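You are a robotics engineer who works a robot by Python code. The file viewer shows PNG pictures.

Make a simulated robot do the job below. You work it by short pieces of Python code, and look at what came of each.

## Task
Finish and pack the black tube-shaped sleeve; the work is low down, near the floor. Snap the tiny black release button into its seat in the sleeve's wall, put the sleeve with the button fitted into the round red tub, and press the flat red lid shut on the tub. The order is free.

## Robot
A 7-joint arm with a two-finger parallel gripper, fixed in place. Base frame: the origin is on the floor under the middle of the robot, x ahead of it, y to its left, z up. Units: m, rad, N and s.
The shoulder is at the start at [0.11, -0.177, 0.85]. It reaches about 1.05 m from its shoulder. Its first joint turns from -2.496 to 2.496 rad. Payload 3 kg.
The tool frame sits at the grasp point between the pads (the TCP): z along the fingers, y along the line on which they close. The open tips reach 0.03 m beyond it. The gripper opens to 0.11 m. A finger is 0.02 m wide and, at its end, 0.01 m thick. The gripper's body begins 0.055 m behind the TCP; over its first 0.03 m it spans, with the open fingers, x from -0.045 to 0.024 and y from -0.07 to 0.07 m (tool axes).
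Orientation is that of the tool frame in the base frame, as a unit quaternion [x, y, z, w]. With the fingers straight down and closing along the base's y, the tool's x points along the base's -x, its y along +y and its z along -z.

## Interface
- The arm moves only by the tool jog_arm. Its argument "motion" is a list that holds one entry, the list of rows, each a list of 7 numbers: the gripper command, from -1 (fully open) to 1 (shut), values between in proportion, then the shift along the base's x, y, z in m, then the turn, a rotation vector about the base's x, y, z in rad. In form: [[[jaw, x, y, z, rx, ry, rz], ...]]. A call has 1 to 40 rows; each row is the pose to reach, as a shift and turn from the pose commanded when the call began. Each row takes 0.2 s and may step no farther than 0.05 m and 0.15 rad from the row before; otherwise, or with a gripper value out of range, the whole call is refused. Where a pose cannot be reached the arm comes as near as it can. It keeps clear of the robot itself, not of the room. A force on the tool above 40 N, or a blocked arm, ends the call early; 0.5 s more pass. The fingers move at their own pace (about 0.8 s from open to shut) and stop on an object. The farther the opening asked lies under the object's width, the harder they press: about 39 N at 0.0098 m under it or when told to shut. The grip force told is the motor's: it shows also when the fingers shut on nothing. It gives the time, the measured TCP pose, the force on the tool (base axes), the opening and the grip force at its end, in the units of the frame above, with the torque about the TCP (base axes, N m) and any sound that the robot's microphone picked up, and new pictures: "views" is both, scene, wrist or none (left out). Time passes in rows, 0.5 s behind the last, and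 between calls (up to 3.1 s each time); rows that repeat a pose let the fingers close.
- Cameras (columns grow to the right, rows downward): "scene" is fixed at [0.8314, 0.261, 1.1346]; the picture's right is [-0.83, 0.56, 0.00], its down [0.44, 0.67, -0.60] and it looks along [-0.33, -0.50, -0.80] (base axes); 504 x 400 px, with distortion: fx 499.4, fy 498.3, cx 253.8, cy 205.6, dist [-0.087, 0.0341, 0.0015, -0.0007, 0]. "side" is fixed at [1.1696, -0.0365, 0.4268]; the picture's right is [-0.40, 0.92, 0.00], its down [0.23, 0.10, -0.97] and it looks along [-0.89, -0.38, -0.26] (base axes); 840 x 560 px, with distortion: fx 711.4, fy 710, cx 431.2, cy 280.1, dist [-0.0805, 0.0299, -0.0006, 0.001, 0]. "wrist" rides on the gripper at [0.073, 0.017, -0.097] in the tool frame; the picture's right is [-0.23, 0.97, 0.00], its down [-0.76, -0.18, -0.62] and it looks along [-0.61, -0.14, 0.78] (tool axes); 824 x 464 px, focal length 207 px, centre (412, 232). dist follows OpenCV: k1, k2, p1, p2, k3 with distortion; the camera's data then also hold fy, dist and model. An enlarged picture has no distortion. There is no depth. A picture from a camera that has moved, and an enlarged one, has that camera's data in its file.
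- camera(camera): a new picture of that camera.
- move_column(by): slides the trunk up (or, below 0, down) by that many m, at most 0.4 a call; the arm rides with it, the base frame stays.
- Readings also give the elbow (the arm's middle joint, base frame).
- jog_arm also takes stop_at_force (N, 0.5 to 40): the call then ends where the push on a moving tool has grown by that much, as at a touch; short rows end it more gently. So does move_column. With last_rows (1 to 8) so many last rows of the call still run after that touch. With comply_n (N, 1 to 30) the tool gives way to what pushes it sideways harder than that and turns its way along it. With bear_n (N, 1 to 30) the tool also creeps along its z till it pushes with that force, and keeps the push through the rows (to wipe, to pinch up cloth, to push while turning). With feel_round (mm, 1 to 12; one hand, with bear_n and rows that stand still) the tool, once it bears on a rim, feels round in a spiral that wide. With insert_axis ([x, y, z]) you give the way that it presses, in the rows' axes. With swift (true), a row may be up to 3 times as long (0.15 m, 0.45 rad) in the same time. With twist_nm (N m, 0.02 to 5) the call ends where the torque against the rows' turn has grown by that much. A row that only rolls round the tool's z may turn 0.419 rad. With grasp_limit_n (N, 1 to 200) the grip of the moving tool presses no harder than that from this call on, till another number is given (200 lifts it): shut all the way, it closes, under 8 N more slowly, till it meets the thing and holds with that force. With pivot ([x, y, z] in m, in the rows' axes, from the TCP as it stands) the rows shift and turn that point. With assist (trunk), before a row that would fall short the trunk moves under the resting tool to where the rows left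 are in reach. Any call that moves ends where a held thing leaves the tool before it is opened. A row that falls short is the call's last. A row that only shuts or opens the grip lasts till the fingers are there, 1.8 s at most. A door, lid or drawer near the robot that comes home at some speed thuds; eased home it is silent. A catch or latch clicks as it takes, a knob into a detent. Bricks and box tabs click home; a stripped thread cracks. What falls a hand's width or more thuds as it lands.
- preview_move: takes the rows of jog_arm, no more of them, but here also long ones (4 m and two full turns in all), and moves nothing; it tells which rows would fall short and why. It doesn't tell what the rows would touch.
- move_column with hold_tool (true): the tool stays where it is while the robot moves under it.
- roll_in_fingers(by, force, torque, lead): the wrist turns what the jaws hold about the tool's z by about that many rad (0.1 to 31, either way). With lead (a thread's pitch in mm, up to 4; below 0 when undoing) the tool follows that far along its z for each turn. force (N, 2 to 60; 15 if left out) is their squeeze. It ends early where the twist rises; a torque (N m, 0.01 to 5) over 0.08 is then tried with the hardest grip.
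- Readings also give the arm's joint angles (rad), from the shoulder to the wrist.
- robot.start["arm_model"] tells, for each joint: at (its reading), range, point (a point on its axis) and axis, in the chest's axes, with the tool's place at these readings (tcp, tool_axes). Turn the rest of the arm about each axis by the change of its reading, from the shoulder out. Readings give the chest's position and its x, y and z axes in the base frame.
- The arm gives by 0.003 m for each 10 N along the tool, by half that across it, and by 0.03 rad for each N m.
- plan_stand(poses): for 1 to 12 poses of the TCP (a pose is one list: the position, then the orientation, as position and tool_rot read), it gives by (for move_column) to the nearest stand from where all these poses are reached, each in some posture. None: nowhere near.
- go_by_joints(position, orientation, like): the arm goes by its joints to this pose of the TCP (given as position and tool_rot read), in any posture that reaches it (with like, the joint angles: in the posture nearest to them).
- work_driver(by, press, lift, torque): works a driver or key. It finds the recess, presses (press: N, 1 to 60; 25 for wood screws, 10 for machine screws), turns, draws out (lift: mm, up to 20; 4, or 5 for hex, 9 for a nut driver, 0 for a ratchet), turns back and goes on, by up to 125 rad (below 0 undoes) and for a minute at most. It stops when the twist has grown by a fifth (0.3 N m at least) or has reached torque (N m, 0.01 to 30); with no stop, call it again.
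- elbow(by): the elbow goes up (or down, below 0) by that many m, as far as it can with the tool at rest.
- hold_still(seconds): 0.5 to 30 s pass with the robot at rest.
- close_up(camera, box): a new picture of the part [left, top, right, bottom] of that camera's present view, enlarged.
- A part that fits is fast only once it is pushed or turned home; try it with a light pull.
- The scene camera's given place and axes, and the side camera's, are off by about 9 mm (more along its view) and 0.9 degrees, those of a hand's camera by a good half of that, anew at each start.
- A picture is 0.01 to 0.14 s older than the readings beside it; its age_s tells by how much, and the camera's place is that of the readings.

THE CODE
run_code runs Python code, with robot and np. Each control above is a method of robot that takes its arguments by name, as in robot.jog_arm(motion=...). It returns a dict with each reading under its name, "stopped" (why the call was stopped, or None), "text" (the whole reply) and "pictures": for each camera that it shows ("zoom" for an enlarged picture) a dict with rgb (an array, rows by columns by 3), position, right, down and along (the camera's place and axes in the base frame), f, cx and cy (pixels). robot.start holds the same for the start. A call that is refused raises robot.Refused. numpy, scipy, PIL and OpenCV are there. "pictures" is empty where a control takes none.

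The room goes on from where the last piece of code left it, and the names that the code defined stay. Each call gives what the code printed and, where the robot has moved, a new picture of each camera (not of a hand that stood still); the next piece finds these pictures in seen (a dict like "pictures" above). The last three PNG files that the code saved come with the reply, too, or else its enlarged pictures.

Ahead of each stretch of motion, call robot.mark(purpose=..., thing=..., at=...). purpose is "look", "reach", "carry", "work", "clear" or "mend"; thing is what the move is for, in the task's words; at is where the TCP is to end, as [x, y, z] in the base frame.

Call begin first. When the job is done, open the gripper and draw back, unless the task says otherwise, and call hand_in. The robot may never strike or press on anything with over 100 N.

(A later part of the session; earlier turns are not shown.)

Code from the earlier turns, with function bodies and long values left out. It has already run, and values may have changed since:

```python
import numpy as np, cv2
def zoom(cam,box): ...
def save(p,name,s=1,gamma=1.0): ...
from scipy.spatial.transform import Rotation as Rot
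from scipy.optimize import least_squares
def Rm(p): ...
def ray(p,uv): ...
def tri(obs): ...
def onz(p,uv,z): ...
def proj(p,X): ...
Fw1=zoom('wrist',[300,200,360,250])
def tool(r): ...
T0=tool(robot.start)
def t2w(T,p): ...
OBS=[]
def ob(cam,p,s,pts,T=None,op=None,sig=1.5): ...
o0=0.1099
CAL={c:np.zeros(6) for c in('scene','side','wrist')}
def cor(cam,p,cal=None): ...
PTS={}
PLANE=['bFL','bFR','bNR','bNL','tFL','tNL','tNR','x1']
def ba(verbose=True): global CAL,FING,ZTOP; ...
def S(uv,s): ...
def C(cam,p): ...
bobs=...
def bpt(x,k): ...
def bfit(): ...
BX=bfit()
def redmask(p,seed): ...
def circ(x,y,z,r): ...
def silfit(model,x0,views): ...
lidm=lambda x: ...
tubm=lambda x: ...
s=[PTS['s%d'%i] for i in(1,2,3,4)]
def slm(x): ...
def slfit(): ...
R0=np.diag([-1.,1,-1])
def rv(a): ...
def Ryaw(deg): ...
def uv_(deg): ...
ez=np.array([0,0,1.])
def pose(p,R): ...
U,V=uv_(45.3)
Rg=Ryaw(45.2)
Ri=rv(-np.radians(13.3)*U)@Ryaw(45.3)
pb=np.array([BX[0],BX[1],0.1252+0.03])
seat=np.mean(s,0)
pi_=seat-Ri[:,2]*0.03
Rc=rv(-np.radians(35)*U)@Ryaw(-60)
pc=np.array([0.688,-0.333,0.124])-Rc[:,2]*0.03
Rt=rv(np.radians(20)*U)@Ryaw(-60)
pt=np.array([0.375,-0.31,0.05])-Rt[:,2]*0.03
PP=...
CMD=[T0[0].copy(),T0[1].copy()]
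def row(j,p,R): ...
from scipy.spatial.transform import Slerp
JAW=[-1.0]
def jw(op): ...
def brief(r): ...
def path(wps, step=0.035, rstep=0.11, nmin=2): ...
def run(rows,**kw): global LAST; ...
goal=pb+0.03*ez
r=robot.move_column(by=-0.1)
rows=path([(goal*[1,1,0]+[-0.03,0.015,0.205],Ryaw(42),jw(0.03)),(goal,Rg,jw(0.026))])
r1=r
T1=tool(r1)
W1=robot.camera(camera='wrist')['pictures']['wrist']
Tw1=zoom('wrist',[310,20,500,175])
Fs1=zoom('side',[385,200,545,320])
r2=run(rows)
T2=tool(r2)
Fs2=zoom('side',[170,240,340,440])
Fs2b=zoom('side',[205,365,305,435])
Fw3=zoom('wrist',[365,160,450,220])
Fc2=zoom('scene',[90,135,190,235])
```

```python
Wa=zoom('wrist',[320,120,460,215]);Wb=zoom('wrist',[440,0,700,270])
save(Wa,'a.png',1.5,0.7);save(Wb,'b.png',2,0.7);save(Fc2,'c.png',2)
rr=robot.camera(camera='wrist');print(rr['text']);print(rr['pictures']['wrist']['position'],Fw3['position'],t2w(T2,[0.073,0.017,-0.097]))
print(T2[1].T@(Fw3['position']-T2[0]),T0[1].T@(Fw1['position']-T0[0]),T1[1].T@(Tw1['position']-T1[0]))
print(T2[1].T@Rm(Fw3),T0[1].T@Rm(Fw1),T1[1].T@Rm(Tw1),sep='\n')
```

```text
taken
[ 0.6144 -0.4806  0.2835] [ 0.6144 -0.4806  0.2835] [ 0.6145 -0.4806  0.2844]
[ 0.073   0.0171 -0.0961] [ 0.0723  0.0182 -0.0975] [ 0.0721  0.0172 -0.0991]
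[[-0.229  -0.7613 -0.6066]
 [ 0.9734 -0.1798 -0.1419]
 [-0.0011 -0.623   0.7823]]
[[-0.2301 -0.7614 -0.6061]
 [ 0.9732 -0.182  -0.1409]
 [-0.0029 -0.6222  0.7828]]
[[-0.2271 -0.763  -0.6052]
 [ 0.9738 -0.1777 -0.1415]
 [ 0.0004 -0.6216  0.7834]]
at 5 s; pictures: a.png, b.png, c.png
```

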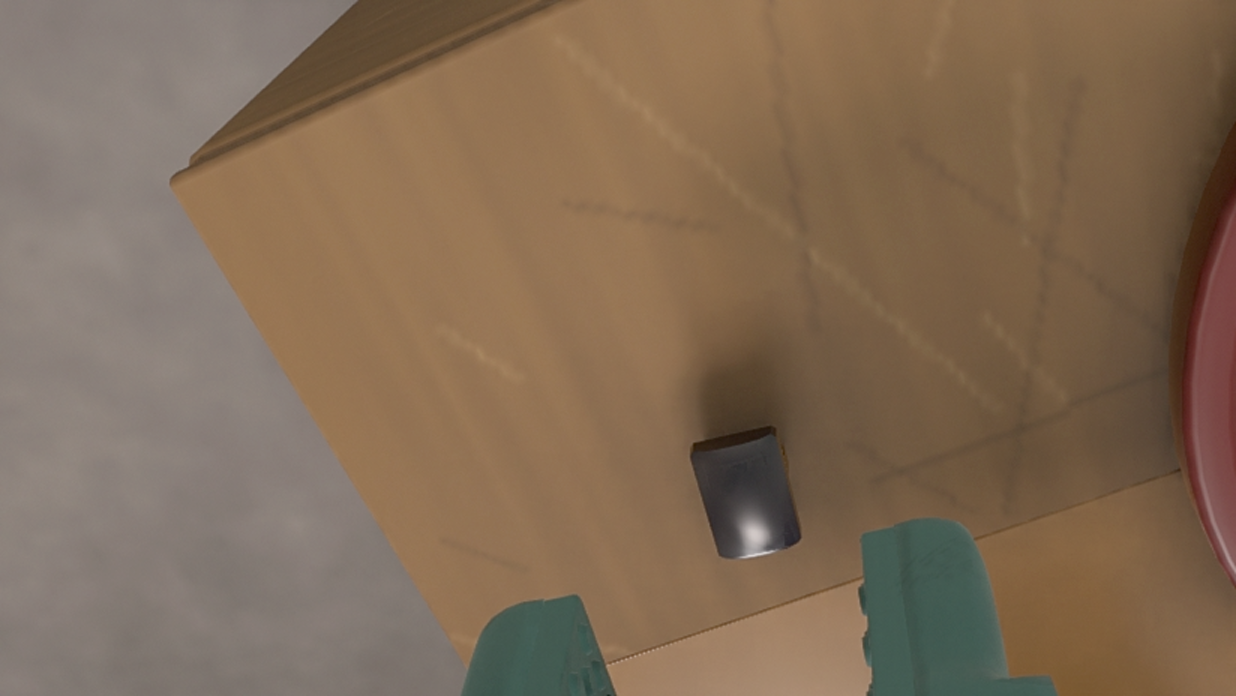

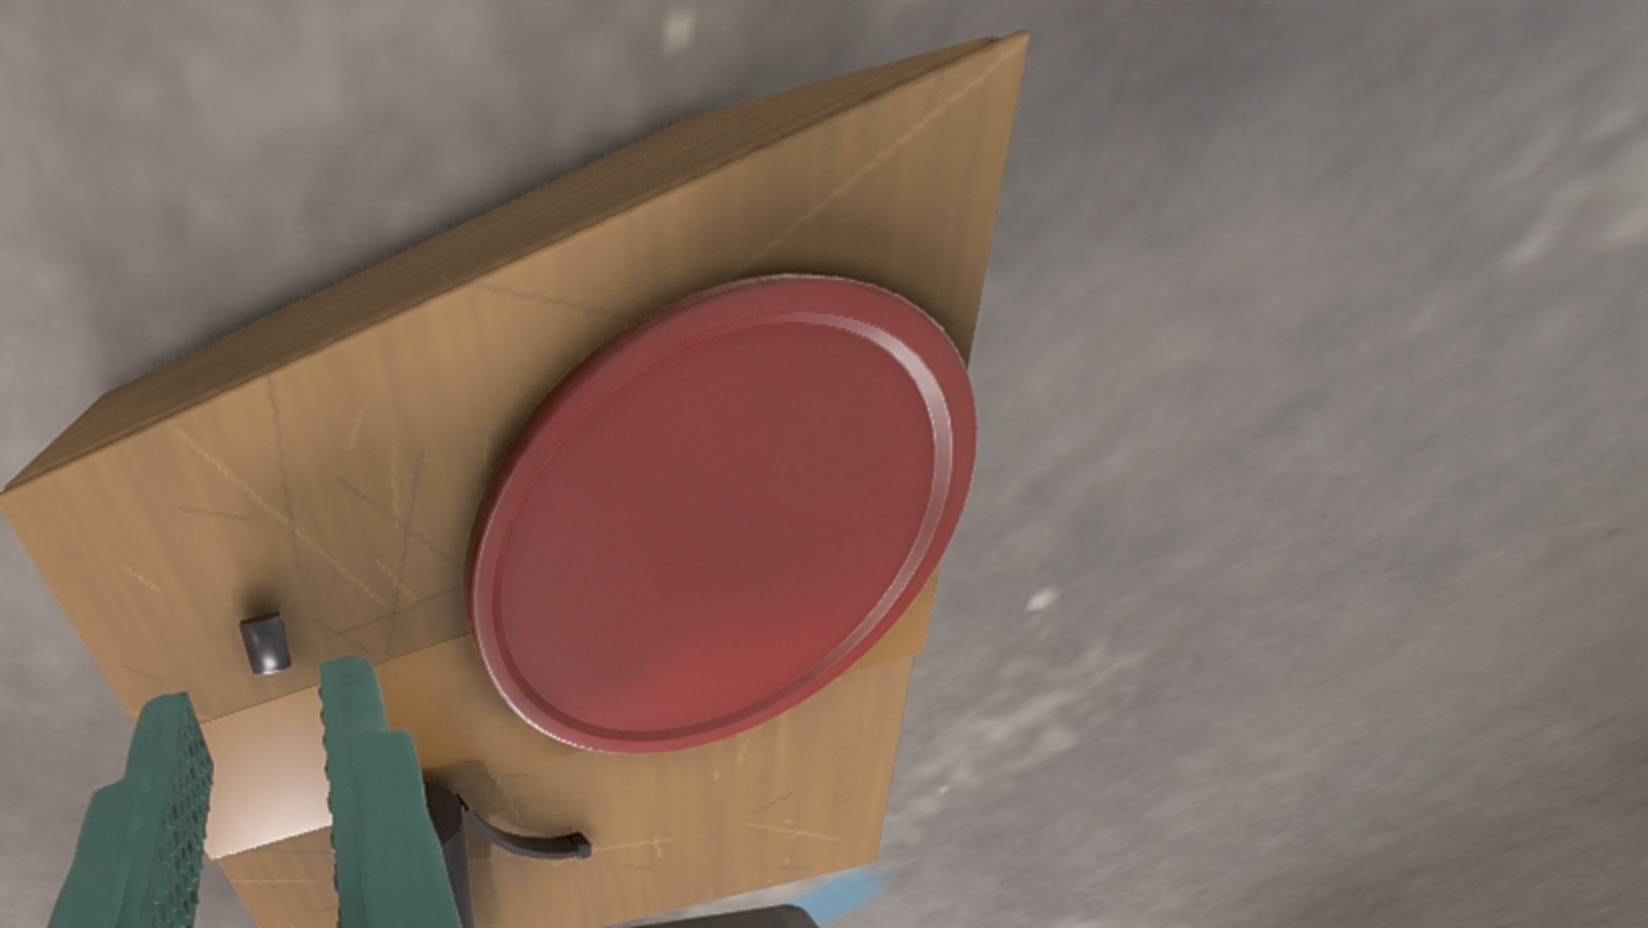

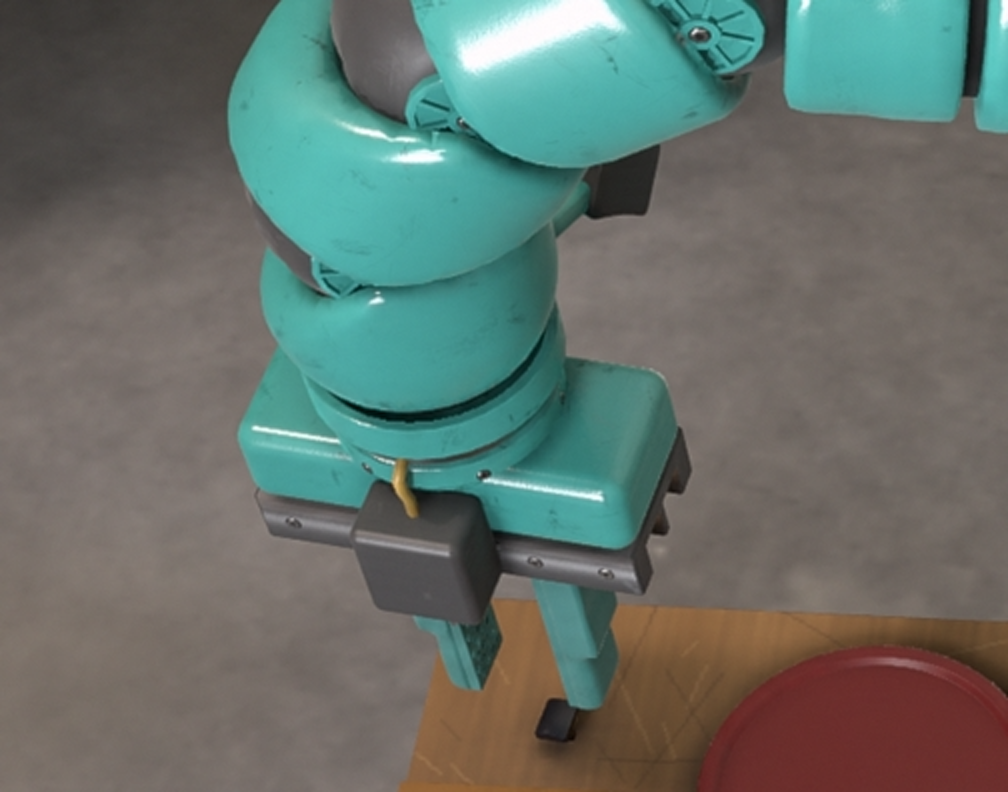

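```python
WN_R=Rot.from_matrix([T2[1].T@Rm(Fw3),T0[1].T@Rm(Fw1),T1[1].T@Rm(Tw1)]).mean().as_matrix();WN_p=np.array([0.073,0.017,-0.097])
ST={}
def station(k,r,wp):
    Rc_=Rot.from_matrix(Rm(wp)@WN_R.T).as_matrix();T=tool(r)
    ST[k]=dict(T=T,Tc=(wp['position']-Rc_@WN_p,Rc_),op=r['opening'],d=np.zeros(6),cmd=(CMD[0].copy(),CMD[1].copy()))
station(0,robot.start,Fw1);station(1,r1,Tw1);station(2,r2,Fw3)
O2=[]
for cam,p,uv,n,T,op,sig in OBS: O2.append((cam,p,uv,n,1 if T is T1 else 0,sig))
def ob(cam,p,s,pts,k,sig=1.5):
    for n,uv in pts.items(): O2.append((cam,p,S(uv,s),n,k,sig))
ob('side',Fs2b,1.5,{'tip--':(471,412),'tip-+':(835,355)},2,1.5)
ob('side',Fs2,1.5,{'Tb1':(385,289),'Tb3':(740,251),'Tb4':(838,241)},2,0.8)
ob('scene',Fc2,2,{'Tb1':(293,522),'Tb3':(534,562),'Tb4':(605,573),'tip--':(481,691)},2,0.8)
ob('wrist',Fw3,1.5,{'tip+-':(353,476),'tip++':(800,382)},2,2)
ob('wrist',Wa,1.5,dict(bFL=(168,182),x1=(805,249)),2,2)
ob('wrist',Wb,2,dict(bFR=(1030,30),bNR=(877,862),tNR=(923,652),tNL=(211,860)),2,1)
for c,p,sc,uv,k in bobs: O2.append((c,p,S(uv,sc),k,0,2))
ob('wrist',Fw3,1.5,{(-1,-1,'b'):(533,238),(-1,1,'b'):(664,210),(-1,-1,'t'):(529,256),(-1,1,'t'):(665,227),(1,-1,'t'):(576,417),(1,1,'t'):(704,391)},2,2)
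def Tst(k,d=None):
    s=ST[k];d=s['d'] if d is None else d
    return s['T'][0]+d[:3],rv(d[3:])@s['T'][1]
def CW(p,T,cal=None):
    q=dict(p);q['position']=t2w(T,WN_p);q['right'],q['down'],q['along']=(T[1]@WN_R).T;return cor('wrist',q,cal)
def ba(verbose=True):
    global CAL,FING,ZTOP,BX
    names=sorted({o[3] for o in O2 if isinstance(o[3],str) and not o[3].startswith('tip')});ks=sorted(ST);m=32+6*len(ks)
    x0=np.r_[CAL['scene'],CAL['side'],CAL['wrist'],FING,ZTOP,BX,np.concatenate([ST[k]['d'] for k in ks]),np.concatenate([PTS[n] for n in names])]
    def un(x): return dict(scene=x[:6],side=x[6:12],wrist=x[12:18]),x[18:21],x[21],x[22:32],{k:x[32+6*i:38+6*i] for i,k in enumerate(ks)},{n:x[m+3*i:m+3+3*i] for i,n in enumerate(names)}
    def res(x):
        cal,fg,zt,bx,ds,pts=un(x);r=[];Ts={k:Tst(k,ds[k]) for k in ks};cc={}
        for cam,p,uv,n,k,sig in O2:
            T=Ts[k];op=ST[k]['op']
            if not isinstance(n,str):X=bpt(bx,n)
            elif n.startswith('tip'):X=t2w(T,[fg[0]*(1 if n[3]=='+' else -1),(op/2+fg[1])*(1 if n[4]=='+' else -1),fg[2]])
            elif n[0]=='T':X=t2w(T,pts[n])
            elif n[0]=='F':X=t2w(T,pts[n]+[0,op/2,0])
            else:X=pts[n]
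            if id(p) not in cc: cc[id(p)]=CW(p,T,cal) if cam=='wrist' else cor(cam,p,cal)
            r.append((proj(cc[id(p)],X)[0]-uv)/sig)
        for c,k in(('scene',1),('side',1),('wrist',0.55)): r.append(cal[c]/(k*np.array([.005,.005,.008,.01,.01,.01])))
        r.append((fg-[0.01,0.0005,0.03])/[.0007,.0005,.0002])
        r.append(np.array([(pts[n][2]-zt)/0.0004 for n in PLANE if n in pts]))
        for k in ks:
            for key in('T','Tc'):
                r.append((Ts[k][0]-ST[k][key][0])/0.0007);r.append(Rot.from_matrix(Ts[k][1]@ST[k][key][1].T).as_rotvec()/0.0015)
        return np.concatenate(r)
    s=least_squares(res,x0,x_scale=0.001,loss='soft_l1',f_scale=2,max_nfev=30)
    CAL,FING,ZTOP,BX,ds,pts=un(s.x);PTS.update(pts)
    for k in ks: ST[k]['d']=ds[k]
    if verbose:
        print(CAL,FING,ZTOP,'\nBX',BX,np.degrees(BX[2]))
        for k in ks:print(k,Tst(k)[0],ds[k]*1000,(Tst(k)[0]-ST[k]['Tc'][0])*1000)
        r=res(s.x);print('rms',np.sqrt(np.mean(r**2)),[(o[0],o[3],o[4],r[2*i:2*i+2].round(1)) for i,o in enumerate(O2) if np.abs(r[2*i:2*i+2]).max()>1.8])
ba()
T=Tst(2);print('button in tool',T[1].T@(np.array([BX[0],BX[1],BX[5]])-T[0]), 'tool rot err',Rot.from_matrix(T[1]@Ryaw(np.degrees(BX[2])).T).as_rotvec(), 'true-cmd',T[0]-CMD[0])
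print({k:v for k,v in PTS.items() if k[0] in'TFs'})
```

```text
{'scene': array([ 0.0003,  0.0045,  0.0045, -0.0101, -0.0016, -0.0016]), 'side': array([-0.0072, -0.0002,  0.0041,  0.0004, -0.0081,  0.0012]), 'wrist': array([ 0.0039, -0.0036, -0.0034, -0.0011, -0.0023,  0.0013])} [0.0097 0.0008 0.03  ] 0.11904528037757213 
BX [ 0.6763 -0.442   0.785   0.0065  0.0049  0.1265  0.1287  0.0045  0.0013  0.1195] 44.97806185956315
0 [ 0.4416 -0.3286  0.3273] [ 0.2261  0.5326  0.3725  0.6257 -0.1523 -1.0115] [-0.5231 -0.7834 -0.1617]
1 [ 0.4416 -0.328   0.2283] [ 0.2839  0.1233  1.0107 -0.4521  0.6771  0.7525] [-0.5294 -0.0645 -0.9763]
2 [ 0.6782 -0.4408  0.1869] [ 0.245   0.1354 -0.4958  0.3449 -0.5385  0.0982] [0.207  0.0707 0.337 ]
rms 0.5396715811308801 [('scene', 'bNR', 0, array([-2.4, -0.8])), ('wrist', (1, -1, 't'), 0, array([-2.6, -0.8]))]
button in tool [0.0022 0.0005 0.0604] tool rot err [ 0.0003 -0.0005  0.0028] true-cmd [0.001  0.0015 0.0017]
{'Fb1': array([-0.006 ,  0.016 , -0.0489]), 'Fb2': array([ 0.0047,  0.0161, -0.0489]), 'Tb1': array([-0.0235, -0.0463, -0.0641]), 'Tb3': array([-0.0235,  0.0247, -0.0643]), 'Tb4': array([-0.0233,  0.0454, -0.0643]), 's1': array([ 0.7274, -0.3599,  0.1527]), 's2': array([ 0.7184, -0.3512,  0.1496]), 's3': array([ 0.7265, -0.3434,  0.1497]), 's4': array([ 0.7352, -0.3521,  0.1525])}
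at 5 s; pictures: none, as the robot has not moved
```

```python
d=T[1]@np.array([0.0022,0.0005,0.0310]);goal=CMD[0]+d
robot.mark(purpose='reach',thing='tiny black release button',at=list(map(float,goal)))
Rg2=rv([0,0,-0.002])@CMD[1]
rows=path([(goal+0.015*ez,Rg2,jw(0.02)),(goal,Rg2,jw(0.018))],step=0.012)
r3=run(rows)
Fs3=zoom('side',[225,395,290,440]);Fw4=zoom('wrist',[385,180,445,220]);Fs3b=zoom('side',[170,270,340,440]);Fc3=zoom('scene',[105,180,180,240])
station(3,r3,Fw4)
save(Fs3,'a.png',1.5,0.7);save(Fw4,'b.png',1.5,0.7);save(Fc3,'c.png',2,0.7)
```

```text
t 6.1 pos [ 0.6746 -0.4424  0.1554] err [-0.8008  1.0237  1.2014] roterr [0.0037 0.0015 0.0016] 
F [0.8, -0.3, 0.4] Tq [0.0, 0.03, 0.0] op 0.0194 gf 0.1 stopped None q [-0.084, 0.351, 0.351, 0.115, 0.326, -0.539, -1.319]
joints allow a turn about the tool's z of: [4.363, -1.745] | trunk travel left (down, up): [-0.057, 0.833] | chest position: [0.0009, -0.0013, 0.6649]
at 6 s; pictures: scene, wrist, side, a.png, b.png, c.png
```

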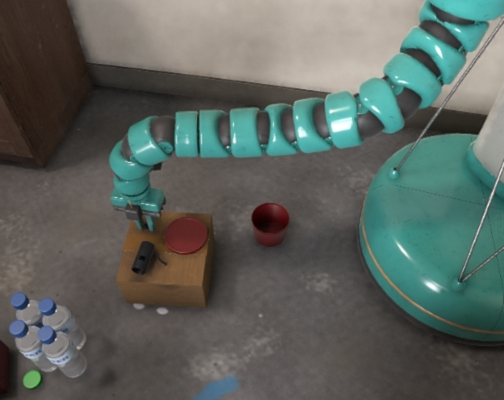

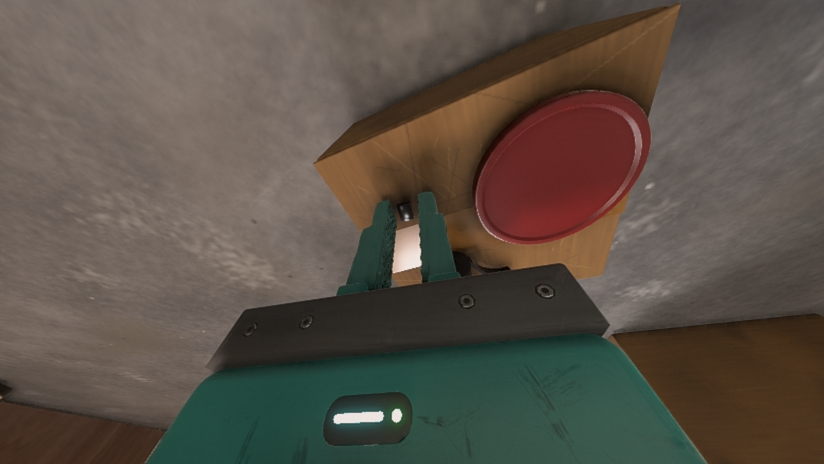

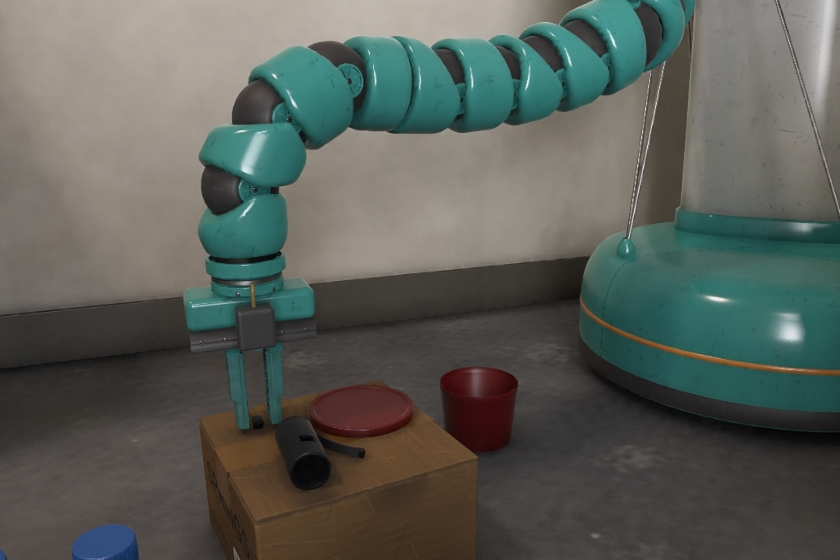

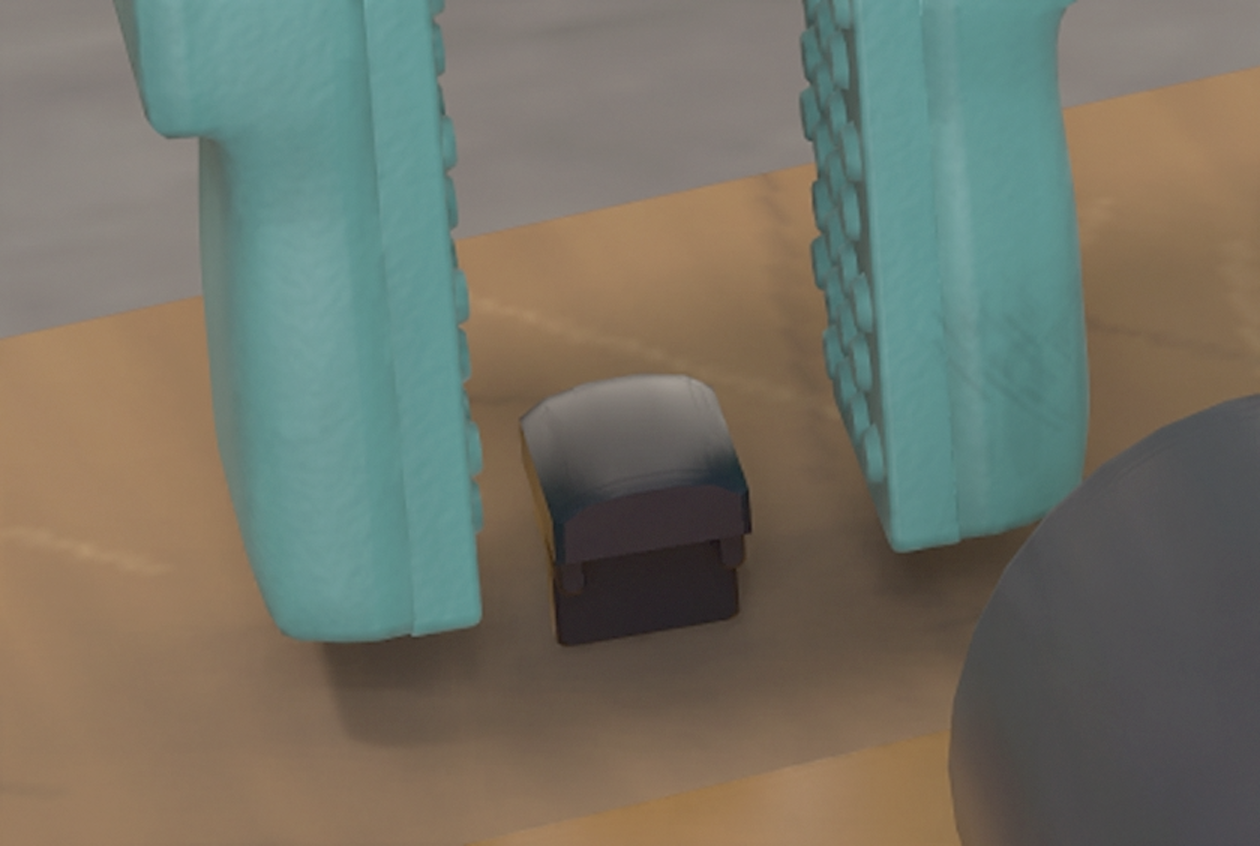

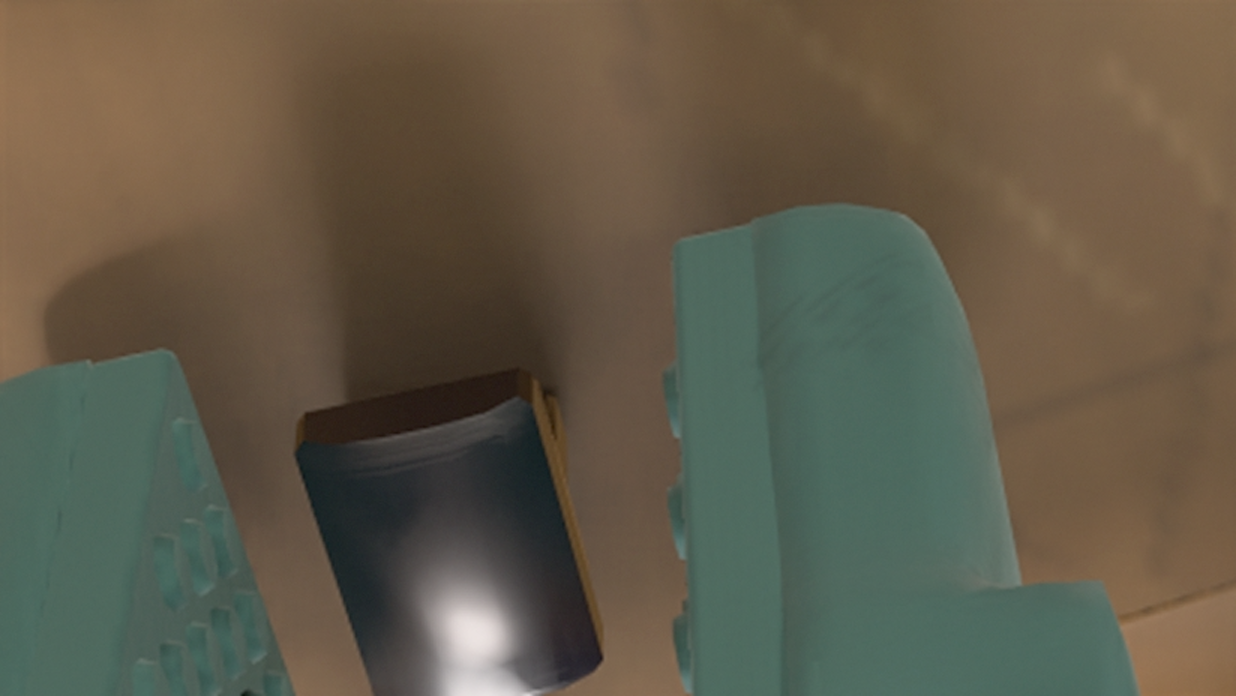

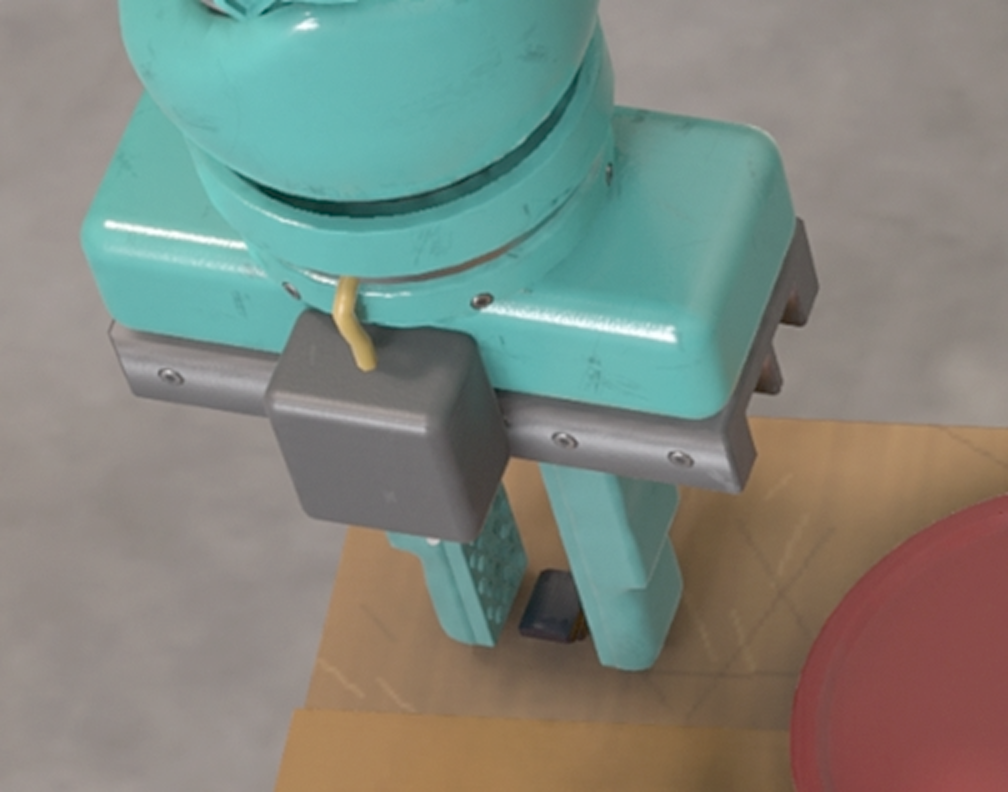

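```python
ob('side',Fs3,1.5,{'tip--':(483,627),'tip-+':(893,554),(1,-1,'b'):(558,565),(1,1,'b'):(750,532)},3,1.5)
ob('wrist',Fw4,1.5,{'tip+-':(172,346),'tip++':(673,241),(-1,-1,'b'):(300,414),(-1,1,'b'):(528,367),(-1,-1,'t'):(294,447),(-1,1,'t'):(531,401),(1,1,'t'):(603,664)},3,2)
ob('scene',Fc3,2,{'Tb1':(170,376),'Tb3':(564,439),'Tb4':(680,458),'tip--':(494,646),'tip+-':(528,563)},3,1)
ba()
T=Tst(3);print('button in tool',T[1].T@(np.array([BX[0],BX[1],BX[5]])-T[0]), 'tool rot err',Rot.from_matrix(T[1]@Ryaw(np.degrees(BX[2])).T).as_rotvec(), 'true-cmd',T[0]-CMD[0])
```

```text
{'scene': array([-0.0003,  0.0044,  0.0053, -0.0102, -0.0012, -0.0003]), 'side': array([-0.0081, -0.0002,  0.0046,  0.0005, -0.0072,  0.002 ]), 'wrist': array([ 0.004 , -0.0036, -0.0031, -0.0014, -0.0031,  0.0016])} [0.0097 0.0007 0.03  ] 0.11917008278513741 
BX [ 0.6762 -0.4423  0.783   0.0065  0.0048  0.1267  0.1289  0.0045  0.0013  0.1196] 44.86447193675161
0 [ 0.4417 -0.3286  0.3272] [ 0.315   0.4586  0.3332  0.4995 -0.1956 -1.1824] [-0.4342 -0.8574 -0.201 ]
1 [ 0.4416 -0.3281  0.2283] [ 0.35    0.0031  1.0134 -0.4575  0.6921  0.7485] [-0.4633 -0.1847 -0.9736]
2 [ 0.6781 -0.4411  0.187 ] [ 0.0774 -0.1805 -0.3839  0.2983 -0.3253  0.039 ] [ 0.0394 -0.2453  0.4489]
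3 [ 0.6751 -0.4419  0.1554] [ 0.4853  0.5414 -0.0253 -0.1647 -0.4765  0.3731] [-0.4313  0.5189 -0.0948]
rms 0.5573649618388808 [('scene', 'bNR', 0, array([-2.5, -0.9])), ('wrist', (1, -1, 't'), 0, array([-2.7, -0.8]))]
button in tool [-0.0004 -0.0012  0.0287] tool rot err [0.0035 0.0011 0.0058] true-cmd [-0.0003  0.0016  0.0012]
at 6 s; pictures: none, as the robot has not moved
```

```python
goal=CMD[0]+T[1]@np.array([-0.0003,-0.0011,-0.0005]);R=rv([0,0,-0.004])@CMD[1]
robot.mark(purpose='reach',thing='tiny black release button',at=list(map(float,goal)))
rows=[row(JAW[0],goal,R),row(1,goal,R)]
r4=run(rows,grasp_limit_n=15)
Fs4=zoom('side',[225,395,290,440]);Fw5=zoom('wrist',[375,190,435,230])
station(4,r4,Fw5)
save(Fs4,'a.png',1.5,0.7);save(Fw5,'b.png',1.5,0.7)
```

```text
t 8.1 pos [ 0.6762 -0.4421  0.1558] err [-0.1932  1.8877  1.1045] roterr [ 0.0015 -0.0037 -0.0033] 
F [-0.8, 1.2, -0.3] Tq [-0.01, 0.01, -0.01] op 0.0092 gf 15.2 stopped None q [-0.089, 0.351, 0.353, 0.115, 0.33, -0.539, -1.309]
joints allow a turn about the tool's z of: [4.363, -1.745] | trunk travel left (down, up): [-0.057, 0.833] | chest position: [0.0009, -0.0013, 0.6649]
at 8 s; pictures: scene, wrist, side, a.png, b.png
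```

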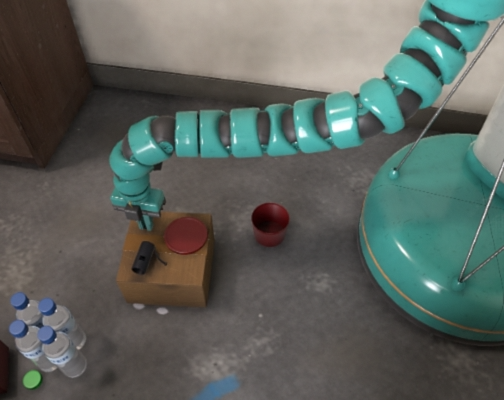

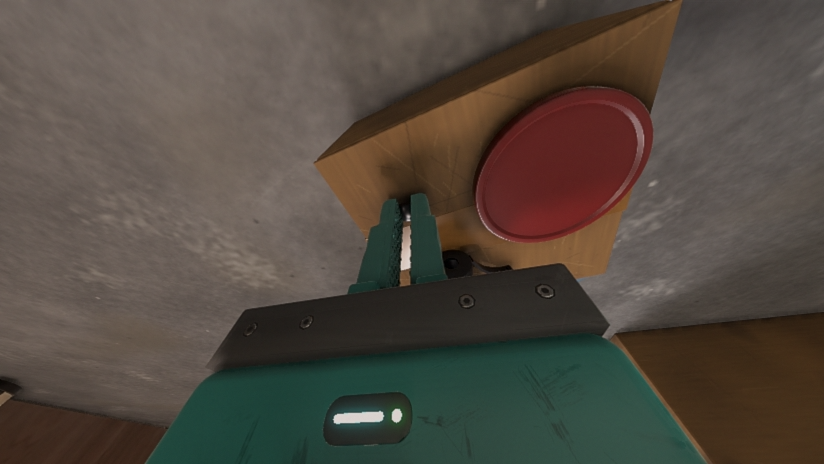

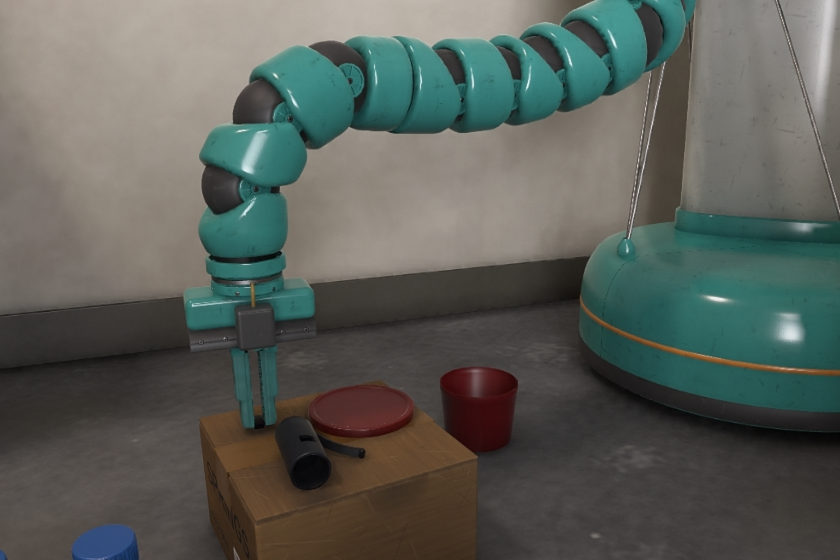

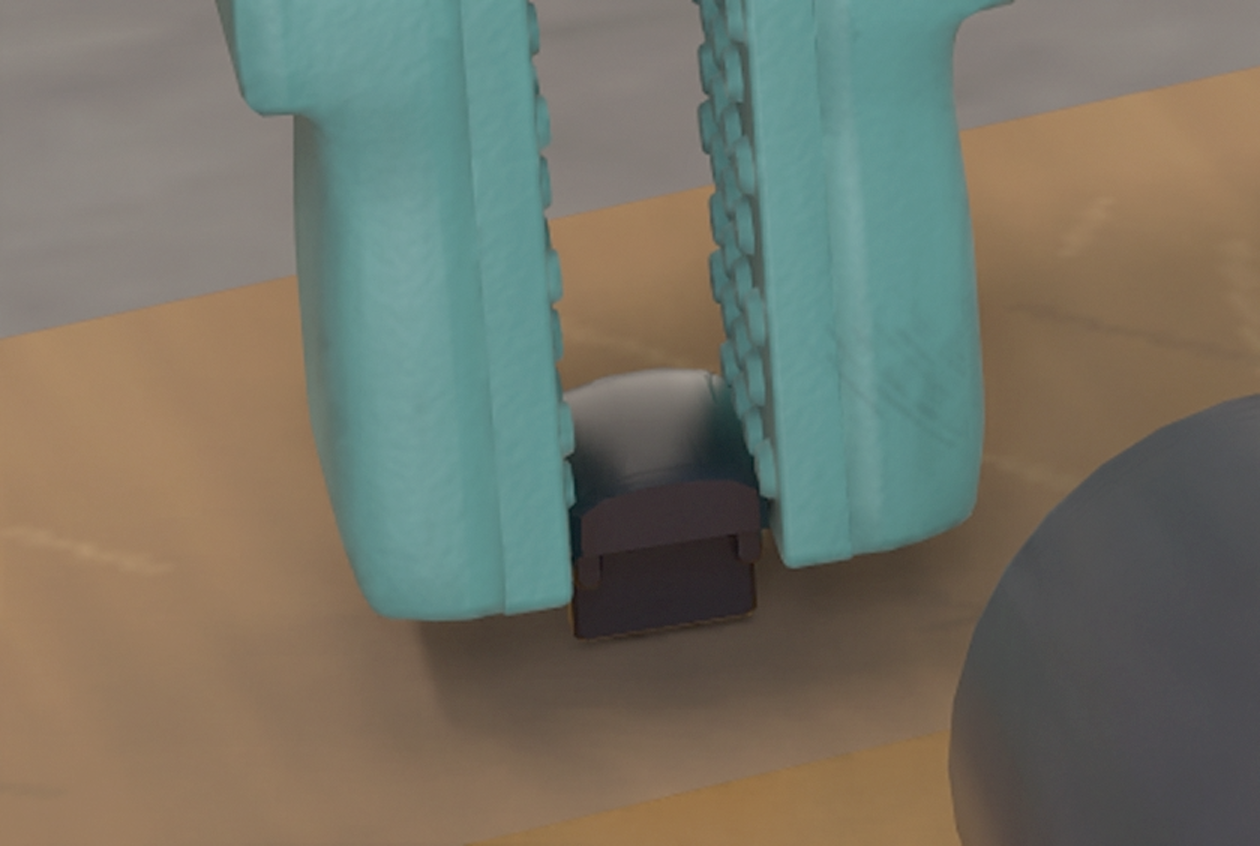

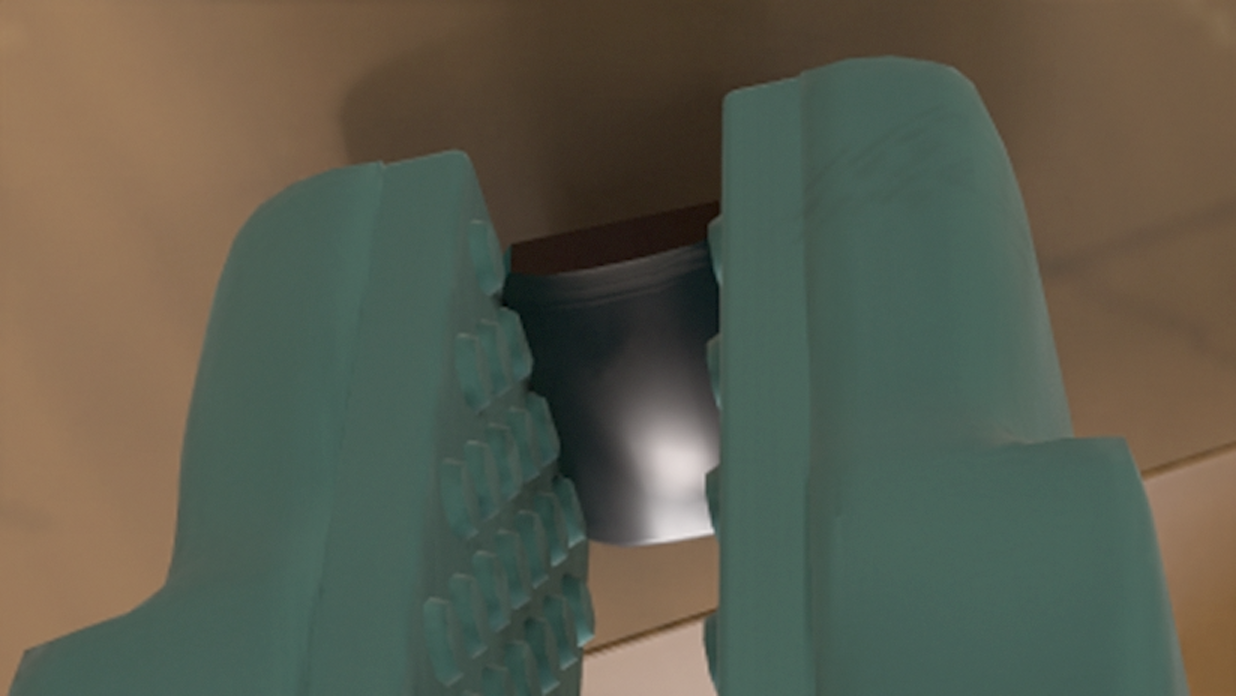

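```python
SL=slfit()
def seatframe():
    s=[PTS['s%d'%i] for i in(1,2,3,4)]
    u=np.array([np.cos(SL[3]),np.sin(SL[3]),0]);v=(s[1]+s[2]-s[0]-s[3])/2;h=np.linalg.norm(v)/2;v-=u*(u@v);v/=np.linalg.norm(v);n=np.cross(u,v)
    return np.mean(s,0)+n*(0.0168-np.sqrt(0.0168**2-h*h)),u,v,n
sp,su,sv,sn=seatframe();print(sp,su,sv,sn, (sp-SL[:3])@np.c_[su,sv,sn])
Ri=np.c_[-su,sv,-sn]
BIAS=np.array([0.0,0.0015,0.0012])
goal=sp+sn*(0.0295+0.013)-BIAS
robot.mark(purpose='carry',thing='tiny black release button',at=list(map(float,goal)))
Rh=Slerp([0,1],Rot.from_matrix([CMD[1],Ri]))
rows=path([(CMD[0]+0.03*ez,Rh(0.05).as_matrix(),1),(CMD[0]+[0.01,0.02,0.052],Rh(0.3).as_matrix(),1),(goal+sn*0.013-[0.004,0.008,0],Ri,1),(goal,Ri,1)],step=0.022)
print(robot.preview_move(motion=[rows])['text'])
r5=run(rows)
Fs5=zoom('side',[275,405,340,452]);Fw6=zoom('wrist',[365,175,450,235]);Fc5=zoom('scene',[100,215,180,280]);Fs5b=zoom('side',[220,280,420,500])
station(5,r5,Fw6)
save(Fs5,'a.png',1.5,0.6);save(Fw6,'b.png',1.5,0.6);save(Fc5,'c.png',2,0.7)
```

```text
[ 0.7226 -0.3613  0.1362  0.7897  0.0352  0.0168  0.0169] 45.24431622905754 [-1.  2.  2. -1. -1. -0. -1. -1. -1.  1.  3. -1. -0. -1. -1. -1.  1.  0. -0. -0.  1.  1.  1. -1. -0.  0. -1. -1.  1.  3.  2. -2.  0. -2. -1.  0. -1.
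 -2.  0. -1.]
[ 0.7266 -0.3519  0.1524] [0.7041 0.7101 0.    ] [-0.6906  0.6848 -0.2327] [-0.1653  0.1639  0.9725] [ 0.0095 -0.0001  0.0167]
every row is in reach
t 10.3 pos [ 0.7195 -0.3448  0.1949] err [-0.0462  1.5971  2.3443] roterr [ 0.0021  0.001  -0.0001] 
F [-0.2, 0.2, 0.5] Tq [-0.02, -0.03, 0.0] op 0.0092 gf 15.0 stopped None q [-0.415, 0.255, 0.478, 0.223, 0.524, -0.555, -0.962]
joints allow a turn about the tool's z of: [4.189, -1.92] | trunk travel left (down, up): [-0.057, 0.833] | chest position: [0.0008, -0.001, 0.6644]
at 10 s; pictures: scene, wrist, side, a.png, b.png, c.png
```

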